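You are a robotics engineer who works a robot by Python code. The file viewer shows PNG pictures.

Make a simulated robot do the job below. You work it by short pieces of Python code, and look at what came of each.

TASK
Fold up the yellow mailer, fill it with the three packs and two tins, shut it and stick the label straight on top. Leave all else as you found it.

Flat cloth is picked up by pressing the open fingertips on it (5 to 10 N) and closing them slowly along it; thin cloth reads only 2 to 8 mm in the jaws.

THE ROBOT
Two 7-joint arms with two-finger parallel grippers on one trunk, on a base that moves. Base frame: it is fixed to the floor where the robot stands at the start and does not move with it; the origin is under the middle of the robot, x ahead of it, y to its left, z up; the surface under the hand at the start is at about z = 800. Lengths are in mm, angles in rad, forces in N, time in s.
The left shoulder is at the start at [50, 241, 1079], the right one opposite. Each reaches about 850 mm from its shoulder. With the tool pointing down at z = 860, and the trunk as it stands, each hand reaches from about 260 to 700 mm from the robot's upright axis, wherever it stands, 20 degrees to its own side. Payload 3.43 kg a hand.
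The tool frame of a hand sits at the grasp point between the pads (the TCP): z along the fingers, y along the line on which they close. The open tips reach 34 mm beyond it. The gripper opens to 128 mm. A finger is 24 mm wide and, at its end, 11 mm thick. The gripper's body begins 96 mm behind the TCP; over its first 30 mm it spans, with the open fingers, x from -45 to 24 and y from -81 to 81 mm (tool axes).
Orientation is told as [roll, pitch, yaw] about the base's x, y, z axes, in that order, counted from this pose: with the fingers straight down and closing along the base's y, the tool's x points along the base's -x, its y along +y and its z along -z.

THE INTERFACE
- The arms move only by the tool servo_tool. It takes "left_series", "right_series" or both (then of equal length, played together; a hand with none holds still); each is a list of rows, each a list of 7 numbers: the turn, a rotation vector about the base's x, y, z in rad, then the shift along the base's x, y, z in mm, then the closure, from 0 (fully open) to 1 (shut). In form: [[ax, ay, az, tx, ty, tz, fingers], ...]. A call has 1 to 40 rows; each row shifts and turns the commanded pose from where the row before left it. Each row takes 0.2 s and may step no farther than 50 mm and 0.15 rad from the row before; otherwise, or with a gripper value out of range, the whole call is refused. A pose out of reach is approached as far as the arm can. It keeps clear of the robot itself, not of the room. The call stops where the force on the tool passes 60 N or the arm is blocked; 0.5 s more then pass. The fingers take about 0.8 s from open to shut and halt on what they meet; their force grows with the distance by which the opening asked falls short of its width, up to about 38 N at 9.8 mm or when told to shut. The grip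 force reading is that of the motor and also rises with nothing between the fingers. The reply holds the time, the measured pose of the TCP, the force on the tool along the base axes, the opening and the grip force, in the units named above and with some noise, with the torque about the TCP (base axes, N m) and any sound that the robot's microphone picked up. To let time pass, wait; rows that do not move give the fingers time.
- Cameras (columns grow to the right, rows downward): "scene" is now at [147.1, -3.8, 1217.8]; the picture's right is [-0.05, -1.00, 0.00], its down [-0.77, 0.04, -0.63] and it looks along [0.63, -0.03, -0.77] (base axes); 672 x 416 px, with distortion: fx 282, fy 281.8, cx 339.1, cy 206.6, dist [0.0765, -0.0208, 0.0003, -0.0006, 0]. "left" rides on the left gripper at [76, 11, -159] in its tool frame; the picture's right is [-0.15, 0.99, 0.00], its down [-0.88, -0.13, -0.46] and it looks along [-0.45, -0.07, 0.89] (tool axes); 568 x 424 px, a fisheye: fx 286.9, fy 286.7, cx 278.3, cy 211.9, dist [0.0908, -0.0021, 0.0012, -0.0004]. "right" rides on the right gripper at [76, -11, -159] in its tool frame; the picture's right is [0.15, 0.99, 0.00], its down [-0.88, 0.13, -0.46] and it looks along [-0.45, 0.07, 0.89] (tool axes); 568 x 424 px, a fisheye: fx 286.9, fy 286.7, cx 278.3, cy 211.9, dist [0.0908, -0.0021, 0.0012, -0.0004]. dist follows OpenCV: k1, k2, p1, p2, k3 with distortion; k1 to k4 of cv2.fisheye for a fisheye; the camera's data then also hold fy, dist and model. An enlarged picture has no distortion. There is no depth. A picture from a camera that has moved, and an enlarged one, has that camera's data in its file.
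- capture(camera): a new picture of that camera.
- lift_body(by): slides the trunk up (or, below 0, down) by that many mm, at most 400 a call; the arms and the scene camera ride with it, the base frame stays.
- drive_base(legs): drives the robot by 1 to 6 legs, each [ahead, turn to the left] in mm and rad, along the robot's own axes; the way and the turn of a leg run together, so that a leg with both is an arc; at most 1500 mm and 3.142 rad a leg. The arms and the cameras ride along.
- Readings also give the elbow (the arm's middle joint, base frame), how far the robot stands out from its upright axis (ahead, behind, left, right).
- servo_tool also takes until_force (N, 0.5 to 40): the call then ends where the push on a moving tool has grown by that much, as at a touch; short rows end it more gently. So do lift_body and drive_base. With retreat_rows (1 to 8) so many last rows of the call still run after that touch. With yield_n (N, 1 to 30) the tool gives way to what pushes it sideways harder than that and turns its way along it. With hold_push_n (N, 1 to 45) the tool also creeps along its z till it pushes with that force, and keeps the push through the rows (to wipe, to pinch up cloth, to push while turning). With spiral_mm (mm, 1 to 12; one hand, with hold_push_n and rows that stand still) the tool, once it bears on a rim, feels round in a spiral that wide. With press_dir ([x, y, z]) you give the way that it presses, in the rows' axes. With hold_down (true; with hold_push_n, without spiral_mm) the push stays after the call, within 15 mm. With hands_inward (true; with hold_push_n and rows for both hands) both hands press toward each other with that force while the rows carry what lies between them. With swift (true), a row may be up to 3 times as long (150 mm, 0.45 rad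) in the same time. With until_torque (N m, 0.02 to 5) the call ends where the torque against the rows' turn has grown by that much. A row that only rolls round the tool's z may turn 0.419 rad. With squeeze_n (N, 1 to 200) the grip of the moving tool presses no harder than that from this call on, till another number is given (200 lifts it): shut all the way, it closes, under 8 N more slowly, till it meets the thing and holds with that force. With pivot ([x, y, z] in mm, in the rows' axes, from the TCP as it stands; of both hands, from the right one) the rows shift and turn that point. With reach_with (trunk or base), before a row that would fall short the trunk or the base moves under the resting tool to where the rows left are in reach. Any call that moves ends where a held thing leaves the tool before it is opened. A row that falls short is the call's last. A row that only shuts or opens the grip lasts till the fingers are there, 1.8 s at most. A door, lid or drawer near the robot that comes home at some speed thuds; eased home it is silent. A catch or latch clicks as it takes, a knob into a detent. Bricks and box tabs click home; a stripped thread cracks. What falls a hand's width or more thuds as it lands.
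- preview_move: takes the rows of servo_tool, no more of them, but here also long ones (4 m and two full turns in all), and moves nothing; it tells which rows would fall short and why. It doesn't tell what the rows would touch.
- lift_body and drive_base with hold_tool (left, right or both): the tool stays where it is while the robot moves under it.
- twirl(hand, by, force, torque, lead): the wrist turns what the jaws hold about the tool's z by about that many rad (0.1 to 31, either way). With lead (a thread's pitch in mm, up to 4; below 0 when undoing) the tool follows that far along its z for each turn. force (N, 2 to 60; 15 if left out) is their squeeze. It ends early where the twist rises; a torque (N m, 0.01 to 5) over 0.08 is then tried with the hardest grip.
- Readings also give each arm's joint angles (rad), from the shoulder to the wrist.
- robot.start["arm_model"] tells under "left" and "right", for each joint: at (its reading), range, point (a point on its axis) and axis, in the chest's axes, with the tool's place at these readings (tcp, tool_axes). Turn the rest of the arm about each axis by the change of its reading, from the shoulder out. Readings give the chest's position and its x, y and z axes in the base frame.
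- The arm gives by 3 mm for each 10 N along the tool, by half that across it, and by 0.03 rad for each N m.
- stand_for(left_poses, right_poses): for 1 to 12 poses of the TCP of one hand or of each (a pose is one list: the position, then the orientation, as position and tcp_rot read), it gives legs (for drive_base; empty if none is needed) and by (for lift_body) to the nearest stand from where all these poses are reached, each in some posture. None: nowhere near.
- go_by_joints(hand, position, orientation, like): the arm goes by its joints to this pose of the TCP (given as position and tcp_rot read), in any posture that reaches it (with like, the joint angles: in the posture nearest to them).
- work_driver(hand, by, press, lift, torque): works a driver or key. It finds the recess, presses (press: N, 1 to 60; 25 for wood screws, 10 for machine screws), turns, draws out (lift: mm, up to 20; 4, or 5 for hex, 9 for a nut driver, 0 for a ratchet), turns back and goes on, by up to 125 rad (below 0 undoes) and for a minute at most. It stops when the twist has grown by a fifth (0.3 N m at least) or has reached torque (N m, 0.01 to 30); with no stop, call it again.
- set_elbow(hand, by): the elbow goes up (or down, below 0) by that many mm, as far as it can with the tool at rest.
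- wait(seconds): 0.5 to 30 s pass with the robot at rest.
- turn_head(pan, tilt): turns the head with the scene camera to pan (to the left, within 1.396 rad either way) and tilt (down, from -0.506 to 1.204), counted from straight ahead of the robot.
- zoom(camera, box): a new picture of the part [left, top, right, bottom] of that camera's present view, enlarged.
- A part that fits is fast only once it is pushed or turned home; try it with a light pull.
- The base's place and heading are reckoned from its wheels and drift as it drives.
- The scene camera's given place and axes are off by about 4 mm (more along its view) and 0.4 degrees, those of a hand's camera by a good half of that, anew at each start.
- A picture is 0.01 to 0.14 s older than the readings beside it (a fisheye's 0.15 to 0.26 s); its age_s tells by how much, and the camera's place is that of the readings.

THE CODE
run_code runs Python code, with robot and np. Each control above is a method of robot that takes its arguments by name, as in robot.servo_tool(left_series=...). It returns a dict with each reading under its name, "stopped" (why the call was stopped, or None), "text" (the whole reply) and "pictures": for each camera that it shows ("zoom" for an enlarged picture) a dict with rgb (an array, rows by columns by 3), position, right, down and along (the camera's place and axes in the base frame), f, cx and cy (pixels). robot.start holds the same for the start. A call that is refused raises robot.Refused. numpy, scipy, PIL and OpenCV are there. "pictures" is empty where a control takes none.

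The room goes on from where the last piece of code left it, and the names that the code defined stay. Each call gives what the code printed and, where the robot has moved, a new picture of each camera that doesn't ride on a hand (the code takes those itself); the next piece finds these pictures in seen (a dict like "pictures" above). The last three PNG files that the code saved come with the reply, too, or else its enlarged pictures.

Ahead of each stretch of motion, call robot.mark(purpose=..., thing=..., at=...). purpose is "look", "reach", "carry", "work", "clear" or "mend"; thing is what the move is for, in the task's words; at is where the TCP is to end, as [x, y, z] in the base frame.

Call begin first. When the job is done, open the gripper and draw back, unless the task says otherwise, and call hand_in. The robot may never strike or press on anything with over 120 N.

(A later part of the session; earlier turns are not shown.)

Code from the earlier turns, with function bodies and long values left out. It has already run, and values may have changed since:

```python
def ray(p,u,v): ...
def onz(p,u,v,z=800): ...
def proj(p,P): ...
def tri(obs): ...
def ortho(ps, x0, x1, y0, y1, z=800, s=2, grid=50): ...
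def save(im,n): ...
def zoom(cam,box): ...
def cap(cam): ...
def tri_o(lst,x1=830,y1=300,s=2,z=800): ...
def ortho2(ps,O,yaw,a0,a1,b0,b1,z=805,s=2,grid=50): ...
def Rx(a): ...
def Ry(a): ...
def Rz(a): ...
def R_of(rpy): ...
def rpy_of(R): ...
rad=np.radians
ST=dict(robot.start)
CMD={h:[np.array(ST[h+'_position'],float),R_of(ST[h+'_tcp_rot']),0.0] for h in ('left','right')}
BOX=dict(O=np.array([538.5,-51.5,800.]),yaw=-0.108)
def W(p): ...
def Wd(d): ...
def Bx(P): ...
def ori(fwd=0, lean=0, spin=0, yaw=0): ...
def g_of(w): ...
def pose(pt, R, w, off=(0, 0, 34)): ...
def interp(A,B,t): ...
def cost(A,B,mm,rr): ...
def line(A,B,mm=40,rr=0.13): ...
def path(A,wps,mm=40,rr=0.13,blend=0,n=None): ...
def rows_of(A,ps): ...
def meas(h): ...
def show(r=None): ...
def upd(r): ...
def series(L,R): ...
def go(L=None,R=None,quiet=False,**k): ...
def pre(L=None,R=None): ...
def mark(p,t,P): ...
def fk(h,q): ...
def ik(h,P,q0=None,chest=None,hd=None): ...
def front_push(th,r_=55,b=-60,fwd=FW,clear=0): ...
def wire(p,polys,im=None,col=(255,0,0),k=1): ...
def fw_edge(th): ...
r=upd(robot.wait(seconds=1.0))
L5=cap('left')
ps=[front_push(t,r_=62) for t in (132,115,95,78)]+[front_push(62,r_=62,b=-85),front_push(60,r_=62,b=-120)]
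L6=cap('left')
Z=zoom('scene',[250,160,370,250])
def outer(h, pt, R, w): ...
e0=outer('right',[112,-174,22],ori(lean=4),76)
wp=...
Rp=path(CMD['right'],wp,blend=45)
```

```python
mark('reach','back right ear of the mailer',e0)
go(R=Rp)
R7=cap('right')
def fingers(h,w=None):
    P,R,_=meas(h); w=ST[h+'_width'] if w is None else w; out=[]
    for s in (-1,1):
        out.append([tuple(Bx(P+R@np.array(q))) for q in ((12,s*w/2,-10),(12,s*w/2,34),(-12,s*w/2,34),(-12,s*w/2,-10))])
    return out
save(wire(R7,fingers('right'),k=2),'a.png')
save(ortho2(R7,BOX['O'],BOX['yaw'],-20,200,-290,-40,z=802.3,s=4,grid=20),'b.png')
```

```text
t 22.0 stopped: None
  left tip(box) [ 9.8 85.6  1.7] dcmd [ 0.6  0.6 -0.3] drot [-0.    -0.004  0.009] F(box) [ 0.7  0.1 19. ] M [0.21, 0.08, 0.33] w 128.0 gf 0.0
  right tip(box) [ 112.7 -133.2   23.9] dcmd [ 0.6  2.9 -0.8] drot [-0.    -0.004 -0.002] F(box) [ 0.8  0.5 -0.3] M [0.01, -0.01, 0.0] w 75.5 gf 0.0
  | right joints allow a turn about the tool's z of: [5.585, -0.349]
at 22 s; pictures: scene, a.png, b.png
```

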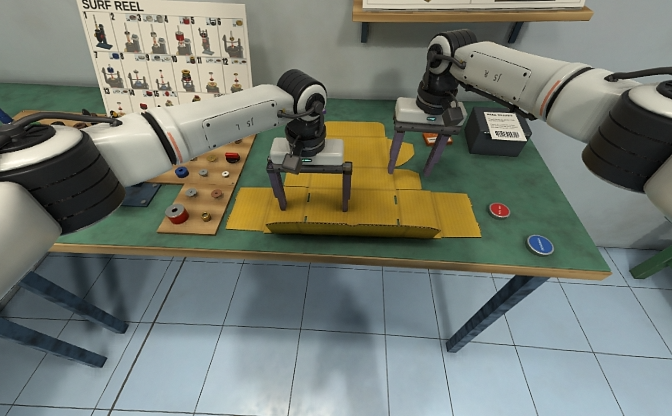

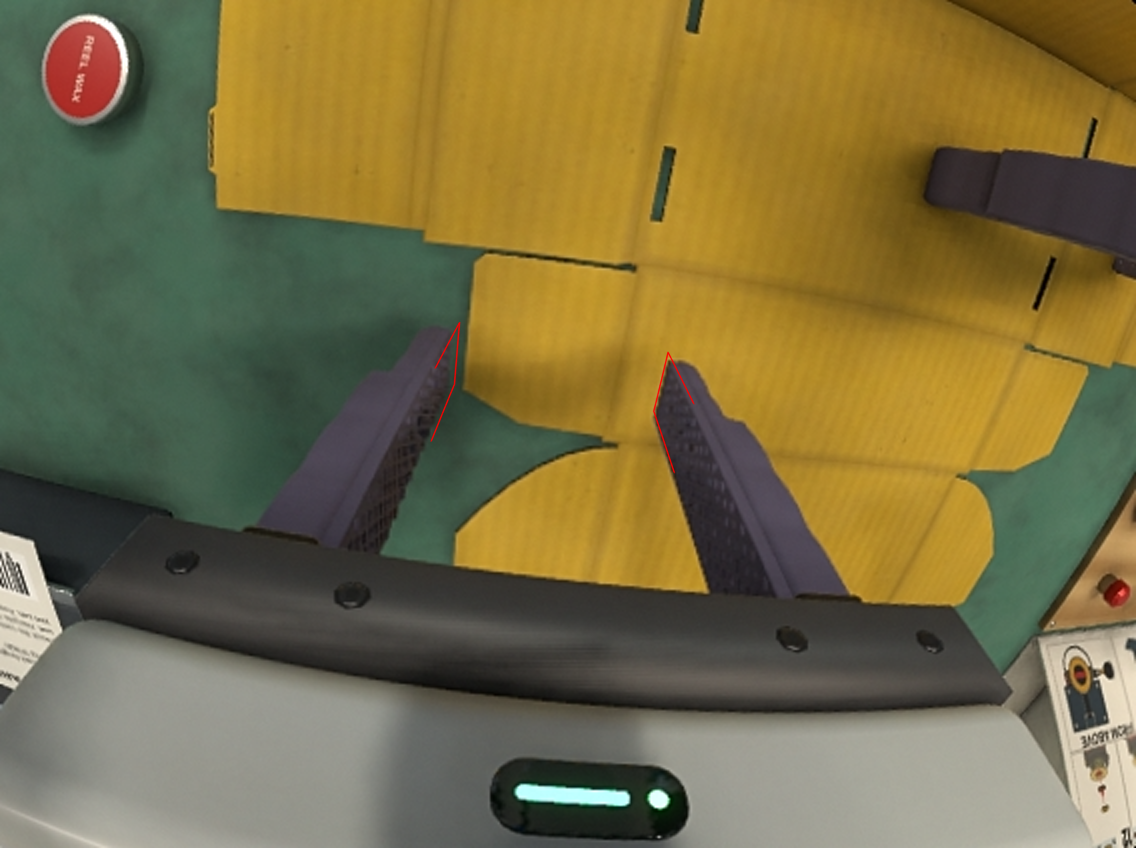

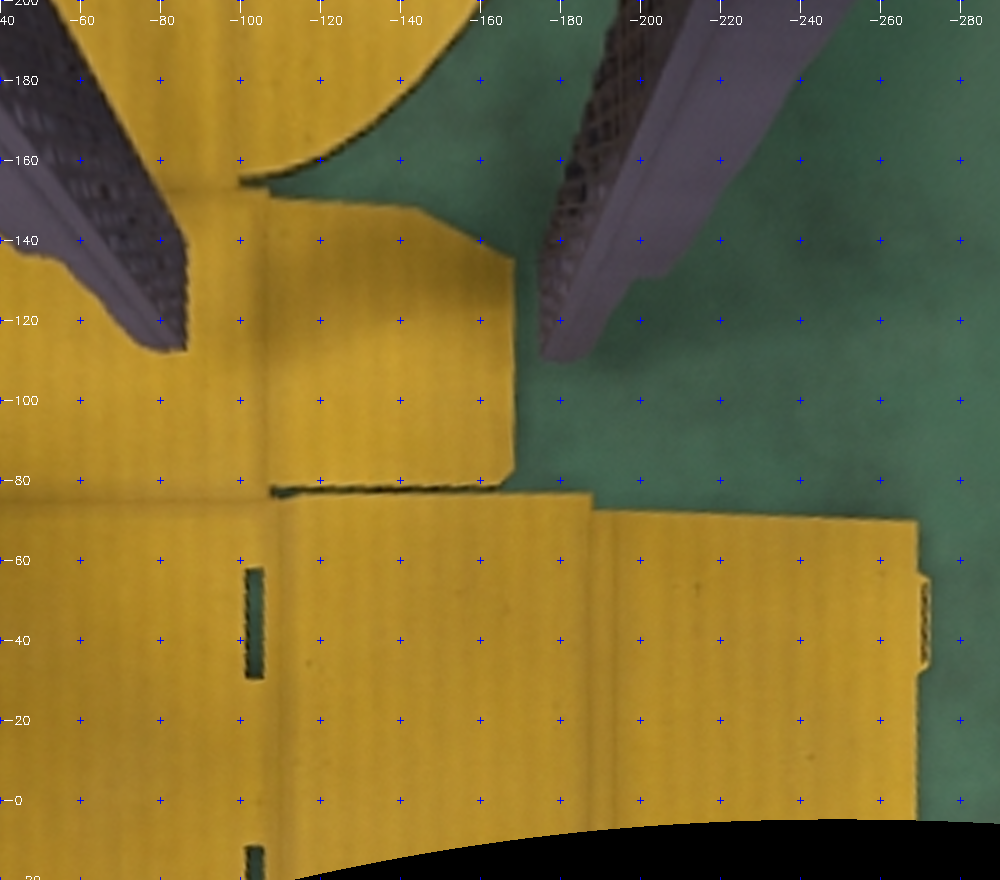

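```python
Re=ori(lean=4)
e1=outer('right',[121,-175.5,7],Re,76); e2=outer('right',[121,-175.5,-4],Re,76)
mark('reach','back right ear of the mailer',e2)
r=go(R=[e1]+path(e1,[e2],mm=2),until_force=2.5)
def otip(h): 
    P,R,_=meas(h); return Bx(P+R@np.array([0,(-1 if h=='right' else 1)*ST[h+'_width']/2,34]))
print(otip('right'))
r=upd(robot.wait(seconds=0.5)); show(r)
save(zoom('right',[190,130,300,230])['rgb'],'a.png')
```

```text
t 24.1 stopped: stopped in row 5 (right hand): the force on the tool changed by as much as was asked; the commanded pose now lies on the row's line, as far along as the tool got
  left tip(box) [ 9.8 85.6  1.7] dcmd [ 0.6  0.6 -0.3] drot [-0.001 -0.006  0.009] F(box) [ 0.9 -0.3 18.5] M [0.11, 0.09, 0.24] w 128.0 gf 0.0
  right tip(box) [ 121.9 -135.4    3.9] dcmd [0. 0. 0.] drot [0. 0. 0.] F(box) [-0.4  0.5  0.7] M [-0.01, 0.01, 0.01] w 75.5 gf 0.1
  | right joints allow a turn about the tool's z of: [5.76, -0.175]
  | stopped in row 5 (right hand): the force on the tool changed by as much as was asked; the commanded pose now lies on the row's line, as far along as the tool got
[ 121.89482906 -173.0885681     1.45642025]
t 24.6 stopped: None
  left tip(box) [ 9.8 85.6  1.7] dcmd [ 0.6  0.6 -0.3] drot [-0.001 -0.006  0.009] F(box) [ 1.3 -0.3 18.2] M [0.13, 0.08, 0.24] w 128.0 gf 0.0
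  right tip(box) [ 122.  -135.3    4. ] dcmd [0.1 0.  0.1] drot [ 0.002 -0.     0.   ] F(box) [-0.6  0.5  0.7] M [-0.02, -0.01, 0.0] w 75.5 gf 0.1
at 25 s; pictures: scene, a.png
```

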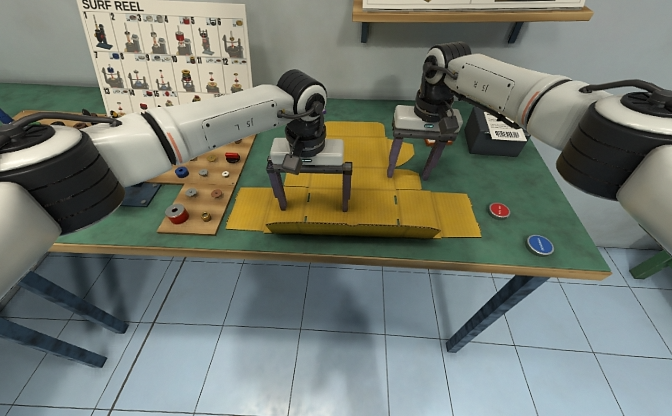

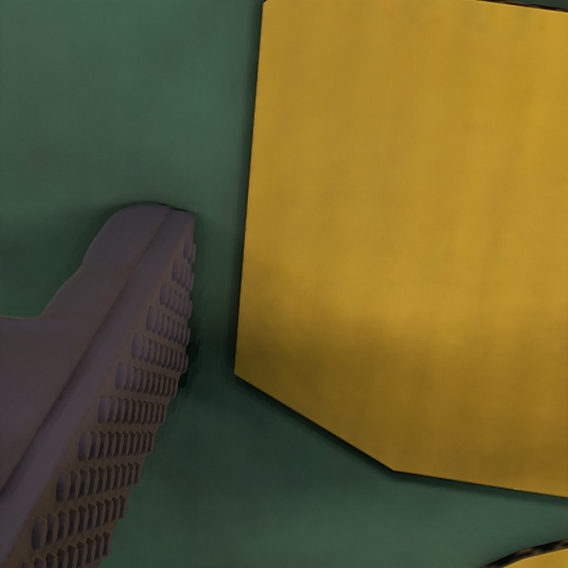

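```python
def shifted(P,d,g=None): return [P[0]+Wd(d),P[1].copy(),P[2] if g is None else g]
mark('work','back right ear of the mailer',shifted(CMD['right'],[0,7,0]))
r=go(R=path(CMD['right'],[shifted(CMD['right'],[0,12,-0.2])],mm=1.5),until_force=2.5)
print(otip('right'))
save(zoom('right',[190,130,300,230])['rgb'],'a.png')
```

```text
t 26.7 stopped: stopped in row 8 (right hand): the force on the tool changed by as much as was asked; the commanded pose now lies on the row's line, as far along as the tool got
  left tip(box) [ 9.8 85.6  1.7] dcmd [ 0.6  0.6 -0.3] drot [-0.001 -0.006  0.009] F(box) [ 0.9  0.7 20.2] M [0.11, 0.08, 0.23] w 128.0 gf 0.1
  right tip(box) [ 120.  -129.7    3.9] dcmd [0. 0. 0.] drot [0. 0. 0.] F(box) [-0.5 -1.   0.1] M [-0.04, 0.01, -0.04] w 75.5 gf 0.6
  | right joints allow a turn about the tool's z of: [5.76, -0.175]
  | stopped in row 8 (right hand): the force on the tool changed by as much as was asked; the commanded pose now lies on the row's line, as far along as the tool got
[ 119.96644129 -167.36307069    1.45642025]
at 27 s; pictures: scene, a.png
```

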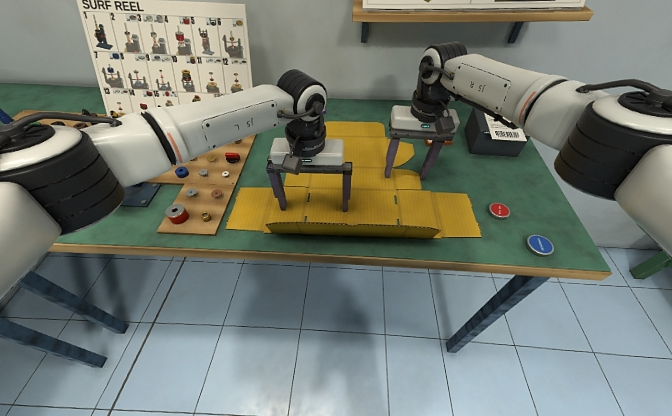

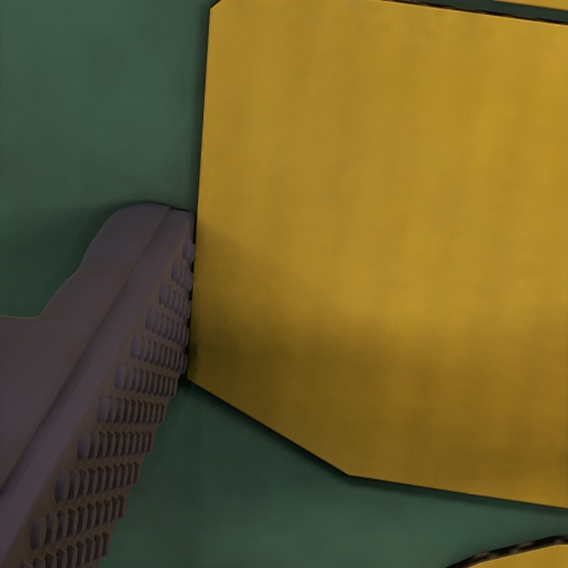

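```python
C0=[x.copy() if hasattr(x,'copy') else x for x in CMD['right']]
def arc_from(C0,Lr,psi,bias,sgn=1):
    p=rad(psi); return shifted(C0,[0,sgn*(Lr-(Lr-bias)*np.cos(p)),(Lr-bias)*np.sin(p)])
ps=[arc_from(C0,62,0,2.5)]+[arc_from(C0,62,p,3) for p in (3,8,14,20,25)]
mark('work','back right ear of the mailer',ps[-1])
r=go(R=ps)
print(otip('right'))
save(np.hstack([zoom('right',[190,130,340,240])['rgb'][:416],zoom('scene',[375,140,455,200])['rgb']]),'a.png')
```

```text
t 28.9 stopped: None
  left tip(box) [ 9.8 85.6  1.7] dcmd [ 0.6  0.6 -0.3] drot [-0.001 -0.006  0.009] F(box) [ 0.4  0.  18.2] M [0.15, 0.07, 0.25] w 128.0 gf 0.1
  right tip(box) [ 119.5 -122.5   30.3] dcmd [-0.5 -1.4  1.5] drot [ 0.002 -0.     0.   ] F(box) [-0.2  0.2 -0.8] M [0.02, -0.01, 0.02] w 75.1 gf 0.1
  | right joints allow a turn about the tool's z of: [5.585, -0.175]
[ 119.50011737 -159.99977621   27.79868885]
at 29 s; pictures: scene, a.png
```

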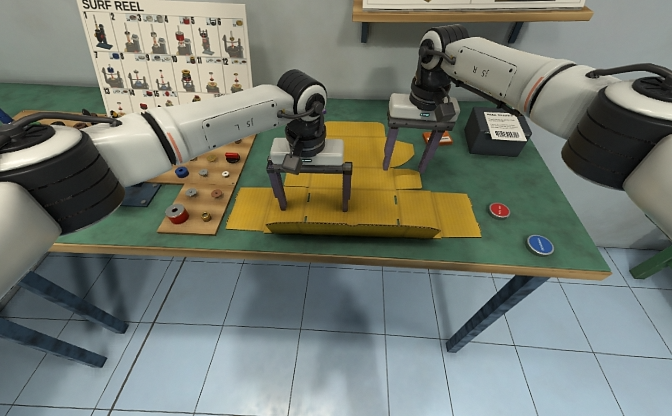

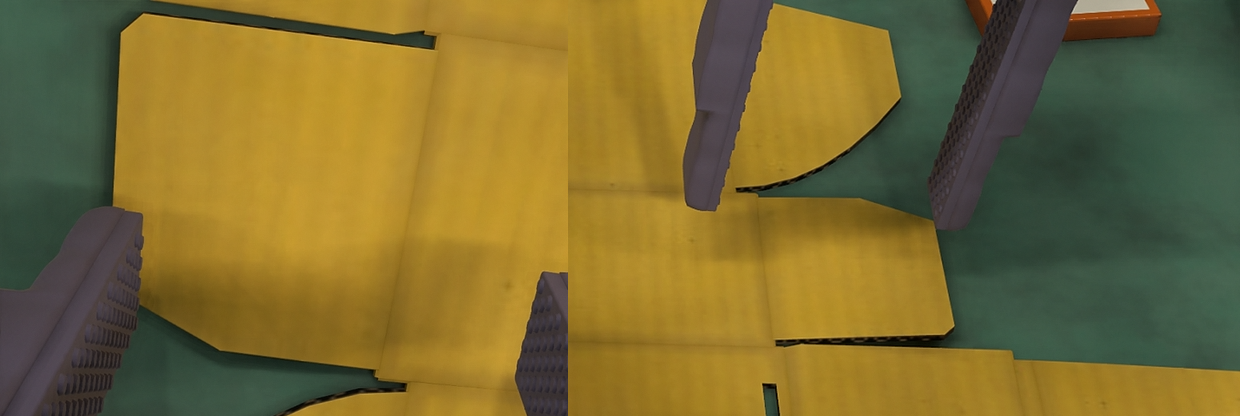

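```python
Z=zoom('scene',[385,160,441,195]); Z2=zoom('right',[200,120,320,230])
def ear_poly(side,back,th,psi,a0=66.5,b0=104.5):
    t=rad(th);p=rad(psi); s=1 if back else -1
    e=np.array([s*np.cos(t),0,np.sin(t)]); n=np.array([-s*np.sin(t),0,np.cos(t)]); d=np.array([0,side,0])*np.cos(p)+n*np.sin(p)
    H=np.array([s*a0,side*b0,2.5])
    return [tuple(H+r_*e+t_*d) for r_,t_ in ((3,0),(3,58),(7.5,62),(59.5,62),(73,37),(75,0),(3,0))]
save(np.hstack([Z['rgb'],Z2['rgb'][:416]]),'a.png')
save(ortho2(Z,BOX['O'],BOX['yaw'],40,170,-200,-70,z=802.3,s=6,grid=20),'b.png')
save(ortho2(Z2,BOX['O'],BOX['yaw'],40,170,-200,-70,z=802.3,s=6,grid=20),'c.png')
```

```text
at 29 s; pictures: a.png, b.png, c.png
```

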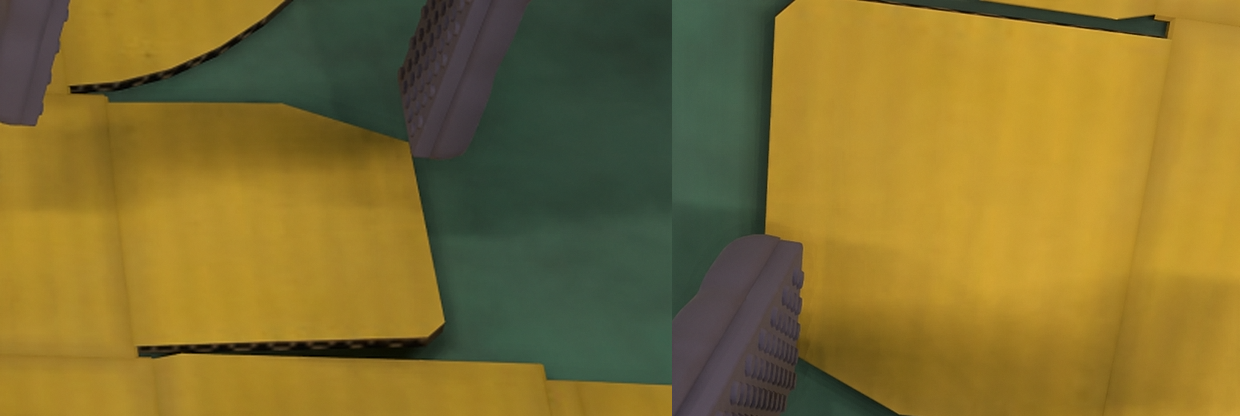

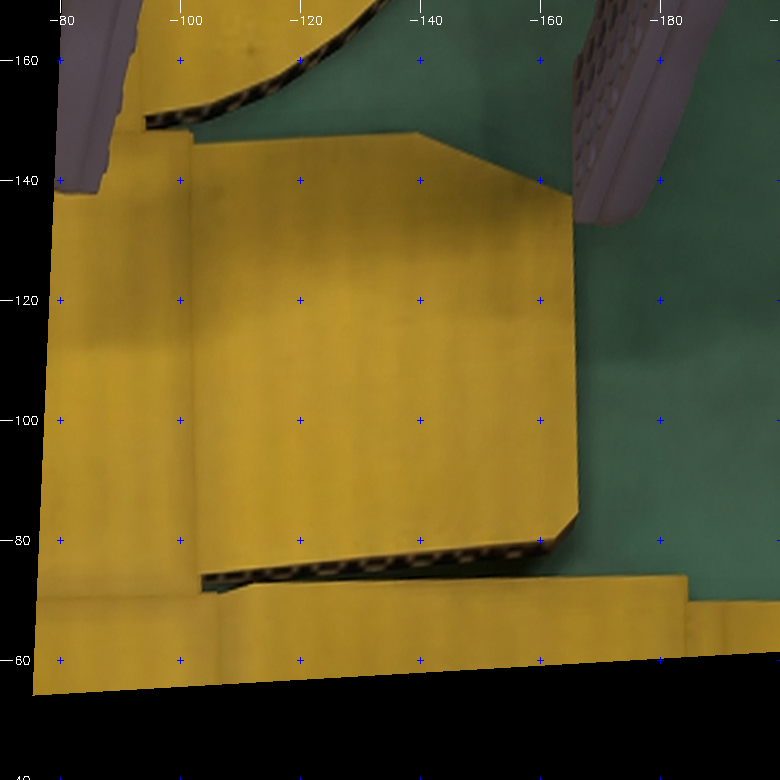

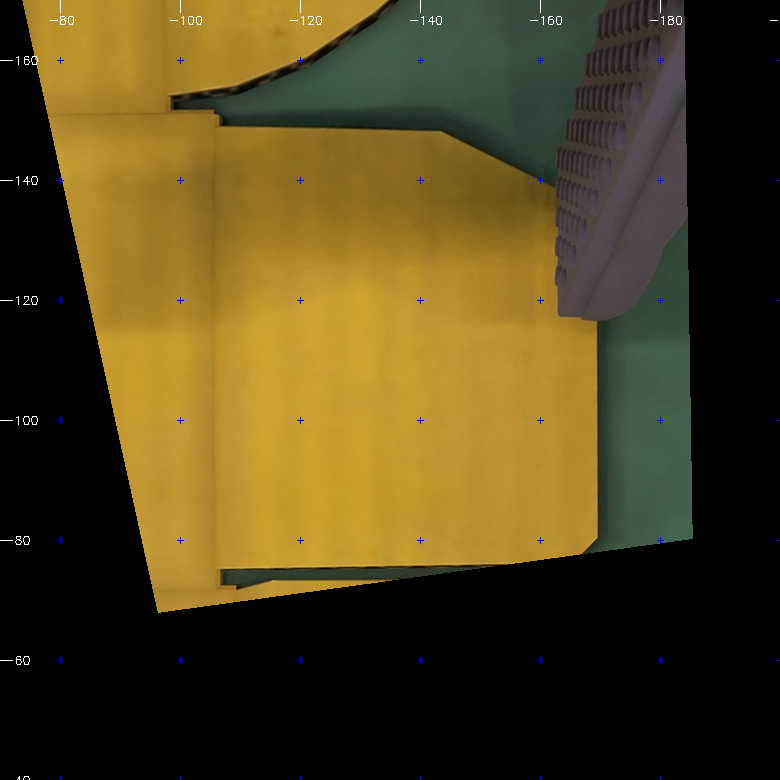

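```python
Re=ori(lean=10)
ps=[outer('right',[120,-174,20],Re,76),outer('right',[120,-175,6],Re,76),outer('right',[120,-173,1.5],Re,76),outer('right',[120,-168,1.5],Re,76),outer('right',[120,-164,1.5],Re,76)]
mark('mend','back right ear of the mailer',ps[-1])
go(R=ps); print(otip('right'))
save(np.hstack([zoom('right',[190,130,340,240])['rgb'][:416],zoom('scene',[385,155,441,190])['rgb']]),'a.png')
```

```text
t 30.4 stopped: None
  left tip(box) [ 9.8 85.6  1.7] dcmd [ 0.6  0.6 -0.3] drot [-0.001 -0.006  0.009] F(box) [ 2.1 -0.9 18.9] M [0.2, 0.08, 0.25] w 128.0 gf 0.1
  right tip(box) [ 121.8 -129.2    8.3] dcmd [ 1.9 -2.6  0.2] drot [-0.002  0.002 -0.001] F(box) [-0.6 -2.1  2.5] M [-0.23, 0.05, -0.02] w 75.8 gf 1.6
  | right joints allow a turn about the tool's z of: [5.76, -0.175]
[ 121.75569248 -166.57222641    1.81506383]
at 30 s; pictures: scene, a.png
```

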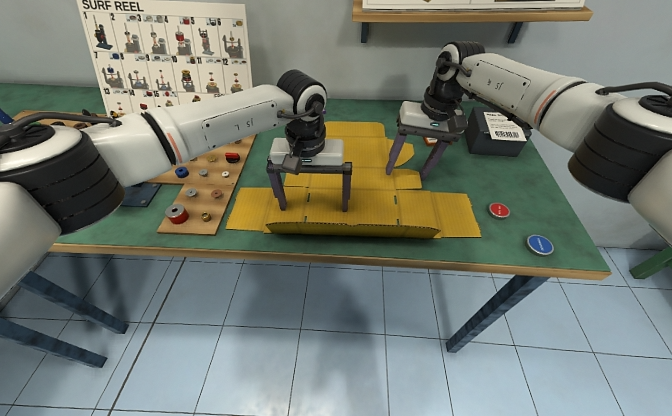

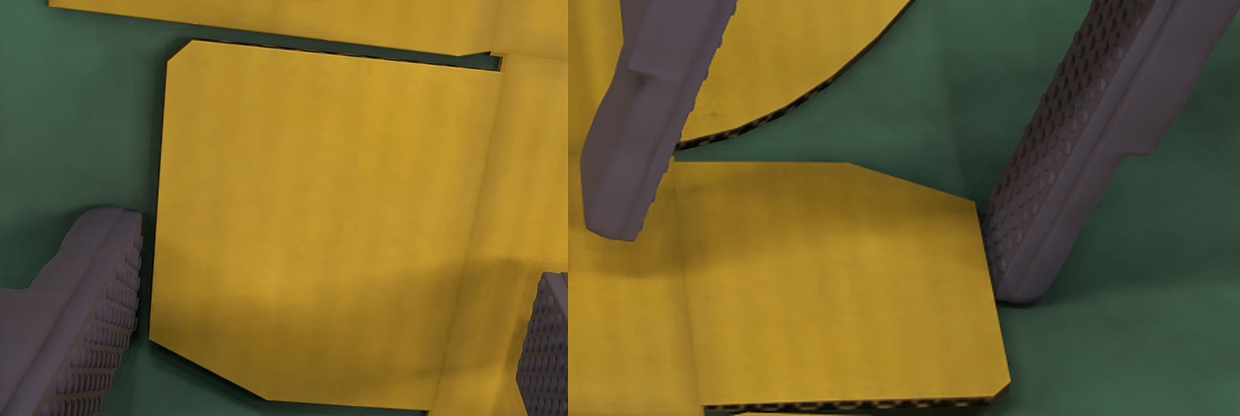

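```python
def etip(psi,Rr=57,lean=10,w=76,dh=0): 
    p=rad(psi); return outer('right',[120,-103.4-Rr*np.cos(p),-3.0+Rr*np.sin(p)+dh],ori(lean=lean),w)
ps=[etip(5.5,58.5),etip(7,57.5),etip(11),etip(17),etip(23),etip(29),etip(35)]
mark('work','back right ear of the mailer',ps[-1])
go(R=ps); print(otip('right'))
save(np.hstack([zoom('right',[190,130,340,240])['rgb'][:416],zoom('scene',[375,140,455,190])['rgb']]),'a.png')
```

```text
t 32.2 stopped: None
  left tip(box) [ 9.8 85.6  1.7] dcmd [ 0.6  0.6 -0.3] drot [-0.001 -0.006  0.009] F(box) [ 0.6  0.6 18.4] M [0.08, 0.05, 0.25] w 128.0 gf 0.1
  right tip(box) [ 120.4 -114.9   35.5] dcmd [ 0.5 -2.  -0.8] drot [-0.004  0.002  0.   ] F(box) [ 0.2 -3.6  1. ] M [-0.13, -0.01, 0.05] w 76.0 gf 1.4
  | right joints allow a turn about the tool's z of: [5.76, -0.175]
[ 120.42318366 -152.31371135   29.06126854]
at 32 s; pictures: scene, a.png
```

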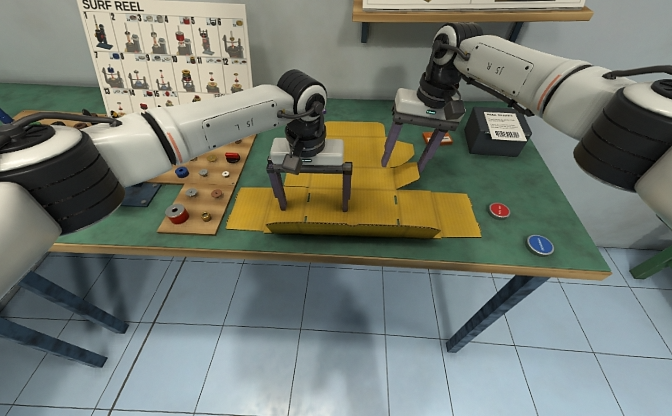

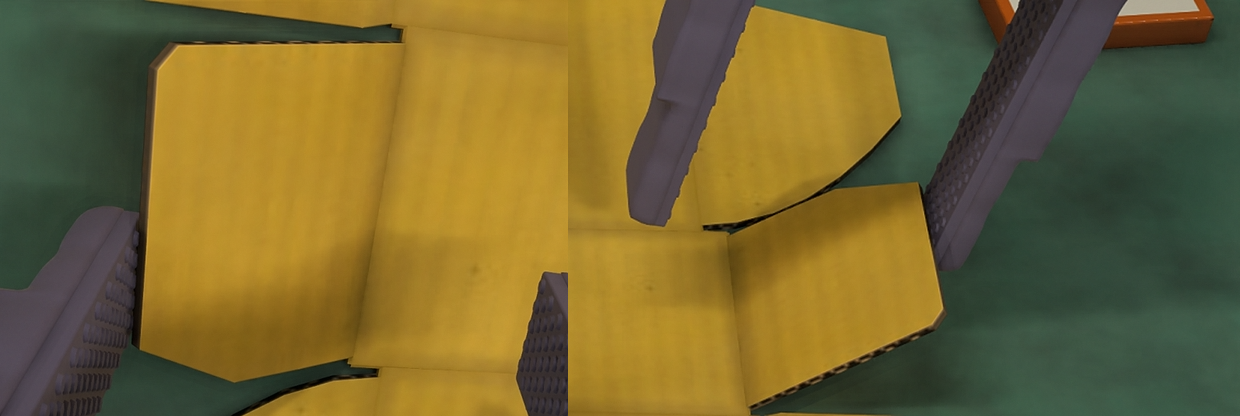

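```python
ps=[etip(42,57.5),etip(48,57,dh=-1),outer('right',[120,-135,39],ori(lean=10),76),outer('right',[120,-129,39],ori(lean=8),76)]
g1=pose([120,-99,41],ori(lean=4),40); g2=pose([120,-105.5,41],ori(lean=0),0)
mark('work','back right ear of the mailer',g2)
go(R=ps+[[ps[-1][0],ps[-1][1],g_of(55)],g1,pose([120,-103,41],ori(lean=2),20),pose([120,-105.5,41],ori(),10)],quiet=True)
go(R=[g2],squeeze_n=10)
r=upd(robot.wait(seconds=0.5)); show(r)
save(np.hstack([zoom('right',[200,110,360,240])['rgb'][:416],zoom('scene',[365,130,445,195])['rgb']]),'a.png')
```

```text
t 36.5 stopped: None
  left tip(box) [ 9.8 85.6  1.7] dcmd [ 0.6  0.6 -0.3] drot [-0.001 -0.006  0.009] F(box) [ 1.9  0.1 18.5] M [0.08, 0.09, 0.24] w 128.0 gf 0.0
  right tip(box) [ 120.2 -104.3   40.8] dcmd [ 0.2  1.2 -0.2] drot [0.001 0.001 0.001] F(box) [-0.2 -0.4 -0.2] M [-0.01, 0.07, 0.12] w 2.0 gf 37.9
  | right joints allow a turn about the tool's z of: [5.585, -0.175]
t 37.0 stopped: None
  left tip(box) [ 9.8 85.6  1.7] dcmd [ 0.6  0.6 -0.3] drot [-0.001 -0.006  0.009] F(box) [ 1.2  0.1 18.5] M [0.1, 0.09, 0.24] w 128.0 gf 0.1
  right tip(box) [ 120.2 -104.3   40.9] dcmd [ 0.2  1.2 -0.1] drot [0.001 0.001 0.003] F(box) [ 0.6 -2.2 -0.7] M [-0.01, 0.01, 0.11] w 2.0 gf 37.5
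at 37 s; pictures: scene, a.png
```

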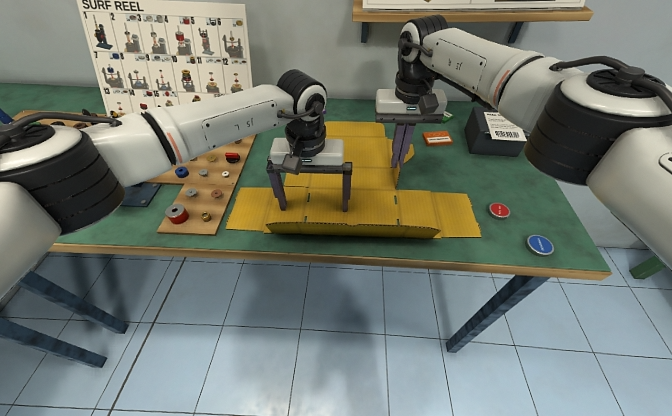

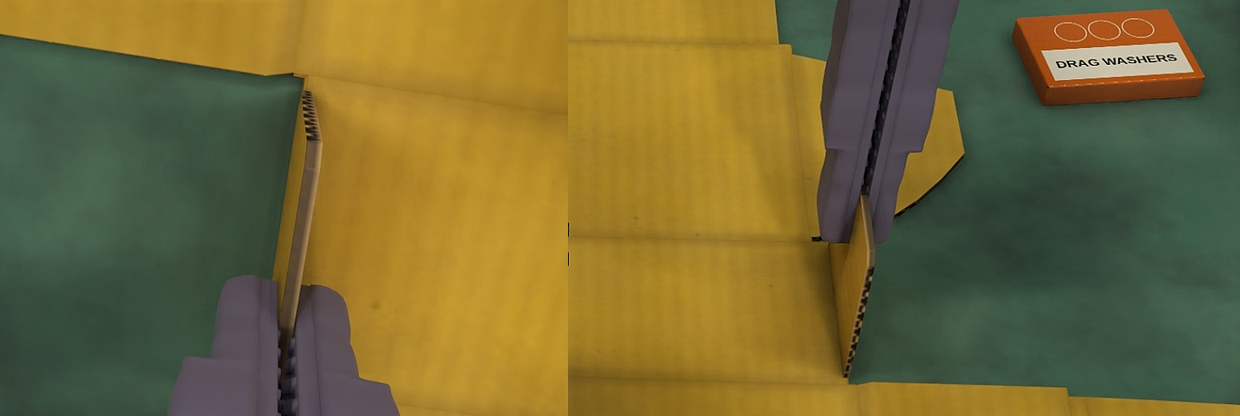

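```python
Z=zoom('right',[200,110,360,240])
print(Bx(onz(Z,303,76,803.5)),Bx(onz(Z,560,113,803.5)))
go(R=[CMD['right']]*2,squeeze_n=10)
```

```text
[  73.13323239 -104.39849333    3.5       ] [ 72.2990754  -44.51751822   3.5       ]
t 37.6 stopped: None
  left tip(box) [ 9.8 85.6  1.7] dcmd [ 0.6  0.6 -0.3] drot [-0.001 -0.006  0.009] F(box) [ 0.6 -0.6 19.6] M [0.09, 0.09, 0.23] w 128.0 gf 0.0
  right tip(box) [ 119.9 -104.8   40.4] dcmd [-0.2  0.7 -0.6] drot [-0.001 -0.002 -0.001] F(box) [ 0.6 -0.4  0. ] M [0.01, 0.06, 0.07] w 2.5 gf 12.5
  | right joints allow a turn about the tool's z of: [5.585, -0.175]
at 38 s; pictures: scene, 116_zoom.png
```

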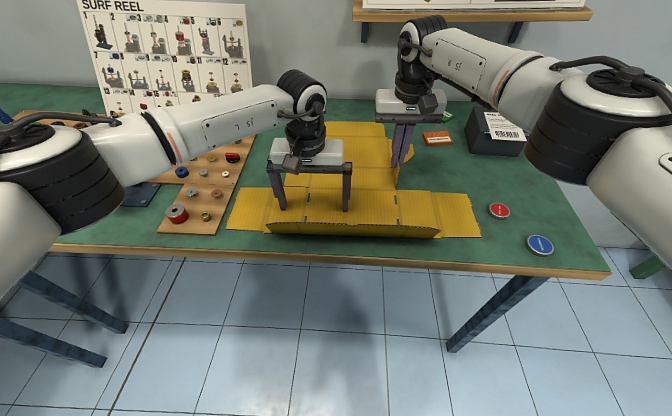

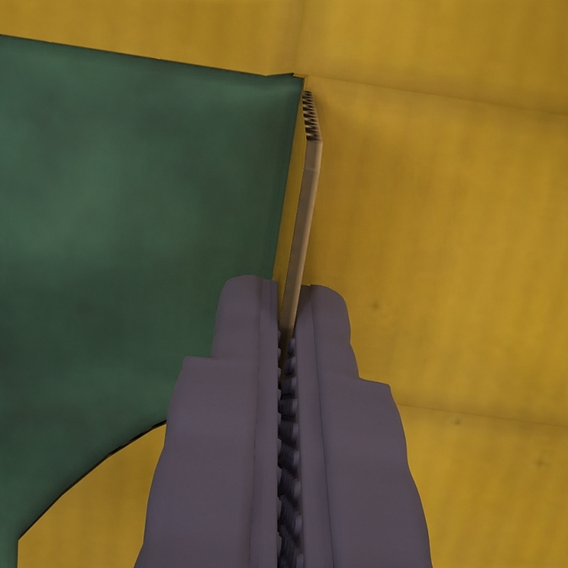

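```python
C1=[x.copy() if hasattr(x,'copy') else x for x in CMD['right']]
HB=np.array([70.8,-105.5,3.5]); PV=Bx(C1[0]+C1[1]@[0,0,22])
def raise_back(th,fw):
    p=HB+Ry(-rad(th))@(PV-HB); return pose(p,ori(fwd=fw),0,off=(0,0,22))
ps=[raise_back(t,t) for t in (4,10,17,24,31,38,45,52,58)]
ps2=[raise_back(t,f) for t,f in ((64,59),(70,60),(76,60),(82,60),(87,60))]
print(PV,[Bx(p[0]+p[1]@[0,0,22]).round() for p in ps+ps2])
r=pre(R=ps+ps2)
if 'every row' in r['text']:
    mark('work','back wall of the mailer',ps[-1]); go(R=ps)
```

```text
[ 120.  -105.5   53. ] [array([ 116., -105.,   56.]), array([ 111., -105.,   61.]), array([ 103., -105.,   65.]), array([  96., -105.,   69.]), array([  87., -105.,   71.]), array([  79., -105.,   73.]), array([  71., -105.,   73.]), array([  62., -105.,   73.]), array([  55., -105.,   71.]), array([  48., -105.,   69.]), array([  41., -105.,   67.]), array([  35., -105.,   63.]), array([  29., -105.,   59.]), array([  24., -105.,   55.])]
every row is in reach
t 39.8 stopped: None
  left tip(box) [ 9.4 85.7  2. ] dcmd [0.4 0.6 0. ] drot [ 0.003 -0.    -0.009] F(box) [-3.3  0.2 18.5] M [0.09, 0.13, -0.29] w 128.0 gf 0.0
  right tip(box) [  68.3 -106.8   66.4] dcmd [ 3.3 -1.2  1.4] drot [ 0.006  0.002 -0.009] F(box) [ 5.1 -2.7 -2.5] M [-0.17, -0.05, -0.14] w 2.5 gf 11.9
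  | right joints allow a turn about the tool's z of: [4.189, -2.269]
at 40 s; pictures: scene
```

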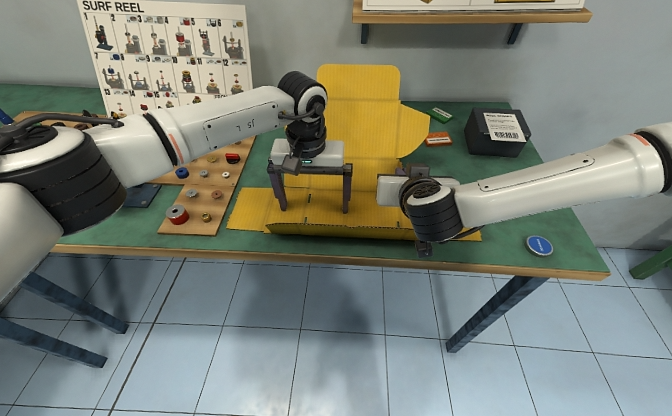

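```python
A=cap('right')
mark('work','back wall of the mailer',ps2[-1]); go(R=ps2)
B=cap('right'); L8=cap('left')
save(np.hstack([A['rgb'],B['rgb'],L8['rgb']]),'a.png')
save(zoom('scene',[215,20,500,260])['rgb'],'b.png')
```

```text
t 41.1 stopped: None
  left tip(box) [ 9.1 86.   2. ] dcmd [0.1 1.  0. ] drot [-0.    -0.002 -0.015] F(box) [-2.   1.  17.4] M [0.07, 0.14, -0.38] w 128.0 gf 0.0
  right tip(box) [  39.1 -106.3   54.4] dcmd [ 4.4 -0.7  4.6] drot [ 0.004 -0.019 -0.007] F(box) [ 1.7 -3.2  7. ] M [-0.18, -0.34, -0.19] w 2.4 gf 11.2
  | right joints allow a turn about the tool's z of: [3.84, -2.269]
at 41 s; pictures: scene, a.png, b.png
```

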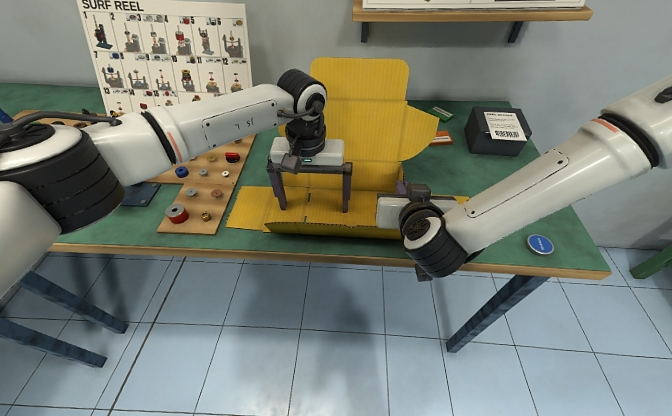

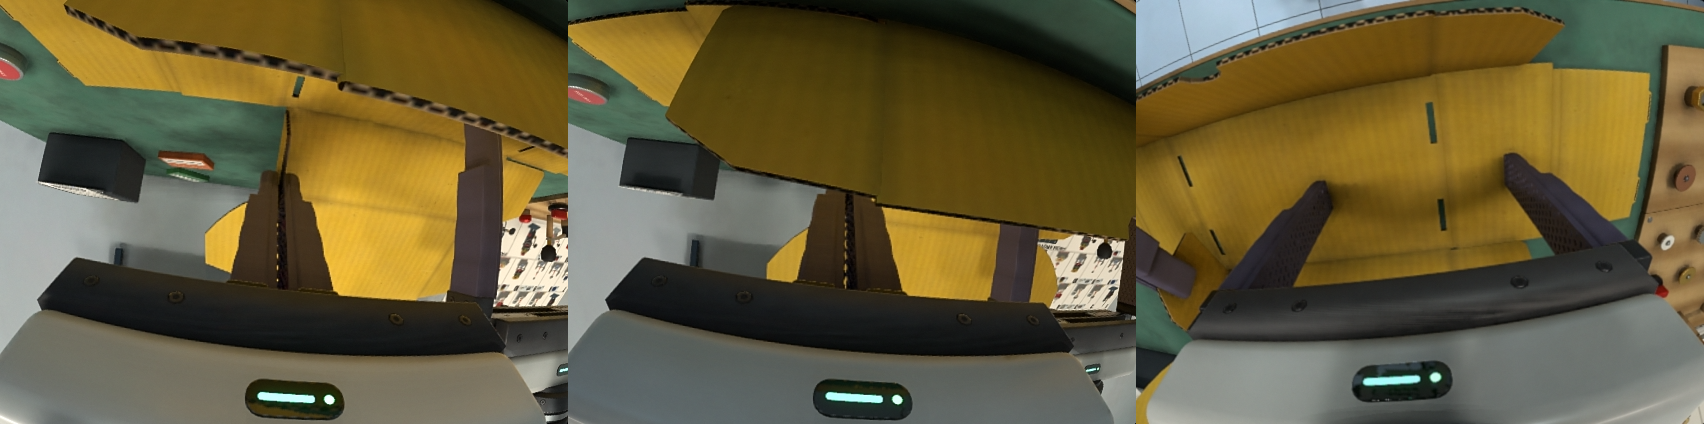

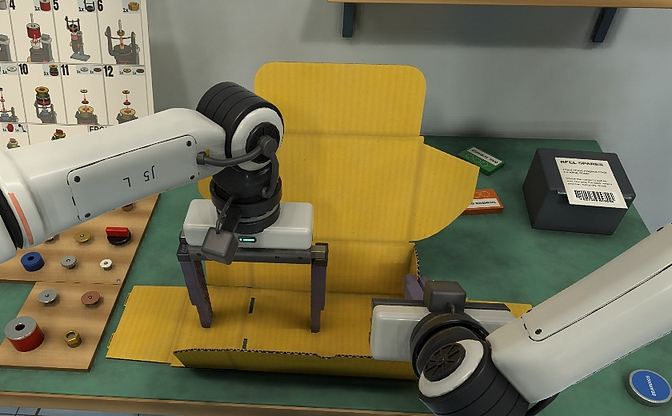

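```python
DA,DB,HH=66.0,106.5,2.5
def model(fw=73,bw=80,lid=0,tuck=0,ears=(0,0,0,0),dust=(0,0),L=(0,0,0),Rr=(0,0,0)):
    # ears: FL,FR,BL,BR ; dust: L,R ; sides: outer, rim, inner
    M={}
    M['base']=[(-DA,-DB,HH),(-DA,DB,HH),(DA,DB,HH),(DA,-DB,HH),(-DA,-DB,HH)]
    for s in (1,-1):
        for c in (35,-35): M['slot%d%d'%(s,c)]=[(c-13.5,s*98.3,HH),(c+13.5,s*98.3,HH),(c+13.5,s*102.6,HH),(c-13.5,s*102.6,HH),(c-13.5,s*98.3,HH)]
    Y=np.array([0,1.,0])
    def en(s,th): t=rad(th); return np.array([s*np.cos(t),0,np.sin(t)]),np.array([-s*np.sin(t),0,np.cos(t)])
    for nm,s,th,es in (('f',-1,fw,ears[:2]),('b',1,bw,ears[2:])):
        e,n=en(s,th); H=np.array([s*DA,0,HH])
        M[nm]=[H-104*Y,H-104*Y+76.5*e,H+104*Y+76.5*e,H+104*Y]
        for sd,ps_ in zip((1,-1),es):
            d=sd*Y*np.cos(rad(ps_))+n*np.sin(rad(ps_))
            M[nm+'e%d'%sd]=[H+sd*104*Y+r_*e+t_*d for r_,t_ in ((3,0),(3,57.5),(7.5,61.5),(59.5,61.5),(72.5,37),(74.5,0))]
    H=np.array([DA,0,HH])+76.5*en(1,bw)[0]; e,n=en(1,bw+lid)
    M['lid']=[H-95.5*Y,H-95.5*Y+126*e,H+95.5*Y+126*e,H+95.5*Y]
    for sd,ps_ in zip((1,-1),dust):
        d=sd*Y*np.cos(rad(ps_))+n*np.sin(rad(ps_))
        M['d%d'%sd]=[H+sd*95.5*Y+r_*e+t_*d for r_,t_ in ((2.5,0),(4,12),(10,26),(27,47),(55,67.5),(96,67.5),(120,0))]
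    H=H+126*e; e,n=en(1,bw+lid+tuck)
    M['tuck']=[H+y*Y+r_*e for y,r_ in ((-91,0),(-91,50),(-85,65),(-70,71),(70,71),(85,65),(91,50),(91,0))]
    X=np.array([1.,0,0])
    for sd,(o,r1,r2) in ((1,L),(-1,Rr)):
        dd=lambda a: np.array([0,sd*np.cos(rad(a)),np.sin(rad(a))])
        H=np.array([0,sd*DB,HH]); A=H+79*dd(o); B=A+5.5*dd(o+r1); C=B+75.5*dd(o+r1+r2)
        M['o%d'%sd]=[H-67.5*X,A-67.5*X,A+67.5*X,H+67.5*X]
        M['i%d'%sd]=[A-63.5*X,B-63.5*X,C-60.5*X,C+60.5*X,B+63.5*X,A+63.5*X]
    return M
Zs=zoom('scene',[215,40,500,240]); Zl=cap('left')
save(wire(Zs,list(model(bw=75,ears=(0,0,0,90)).values()),k=2),'a.png')
save(ortho2(Zl,BOX['O'],BOX['yaw'],-120,110,-160,300,z=804.5,s=3,grid=20),'b.png')
```

```text
at 41 s; pictures: a.png, b.png
```

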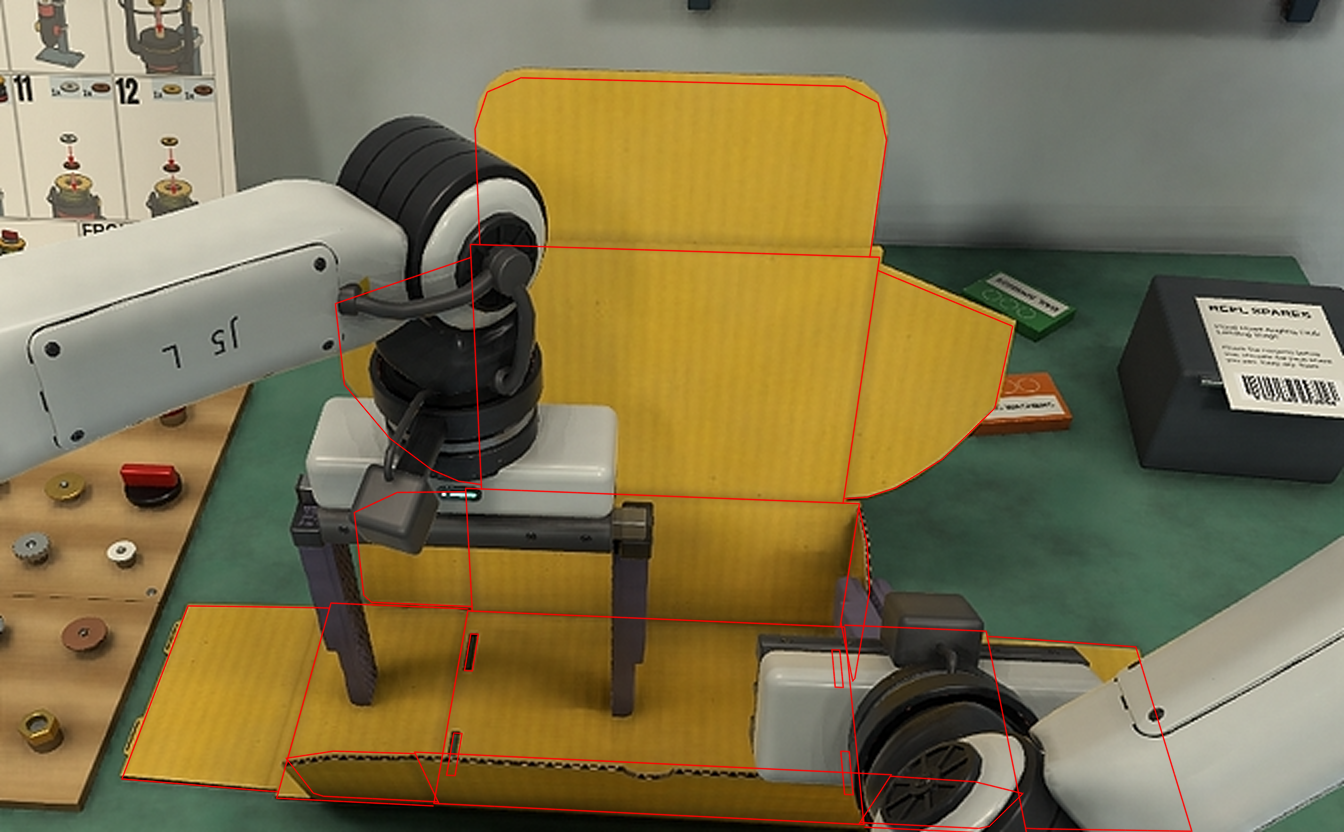

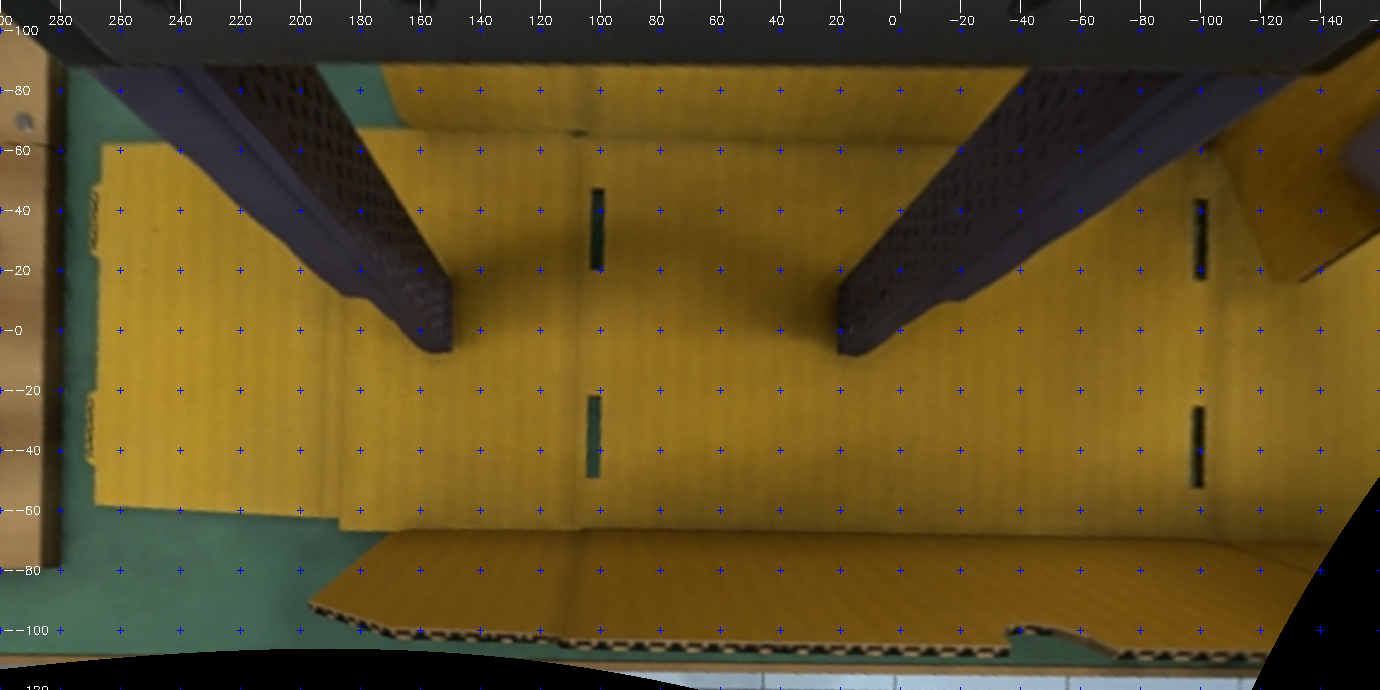

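```python
mark('work','back wall of the mailer',raise_back(93,61))
go(R=[raise_back(90,61),raise_back(93,61)],quiet=True)
l0=shifted(CMD['left'],[0,0,-2]); 
Lp=[l0]+[shifted(l0,[0,-d,0]) for d in (4,10,15)]
Rp=[CMD['right']]+[shifted(CMD['right'],[0,-d,0]) for d in (4,10,15)]
mark('carry','yellow mailer',Lp[-1])
go(L=Lp,R=Rp)
Zl=cap('left')
save(ortho2(Zl,BOX['O'],BOX['yaw'],-120,110,-160,300,z=804.5,s=3,grid=20),'b.png')
```

```text
t 43.2 stopped: None
  left tip(box) [10.1 76.5  2.5] dcmd [1.  6.5 2.5] drot [ 0.002 -0.002 -0.007] F(box) [-0.6 10.  24.6] M [-0.05, 0.1, -0.36] w 128.0 gf 0.0
  right tip(box) [  30.9 -112.9   47.1] dcmd [1.6 7.3 2.9] drot [ 0.007 -0.001  0.006] F(box) [-0.5  3.1  4.9] M [0.02, -0.14, 0.2] w 2.4 gf 10.6
  | left joints allow a turn about the tool's z of: [0.524, -5.411]
  | right joints allow a turn about the tool's z of: [0.0, 0.0]
at 43 s; pictures: scene, b.png
```

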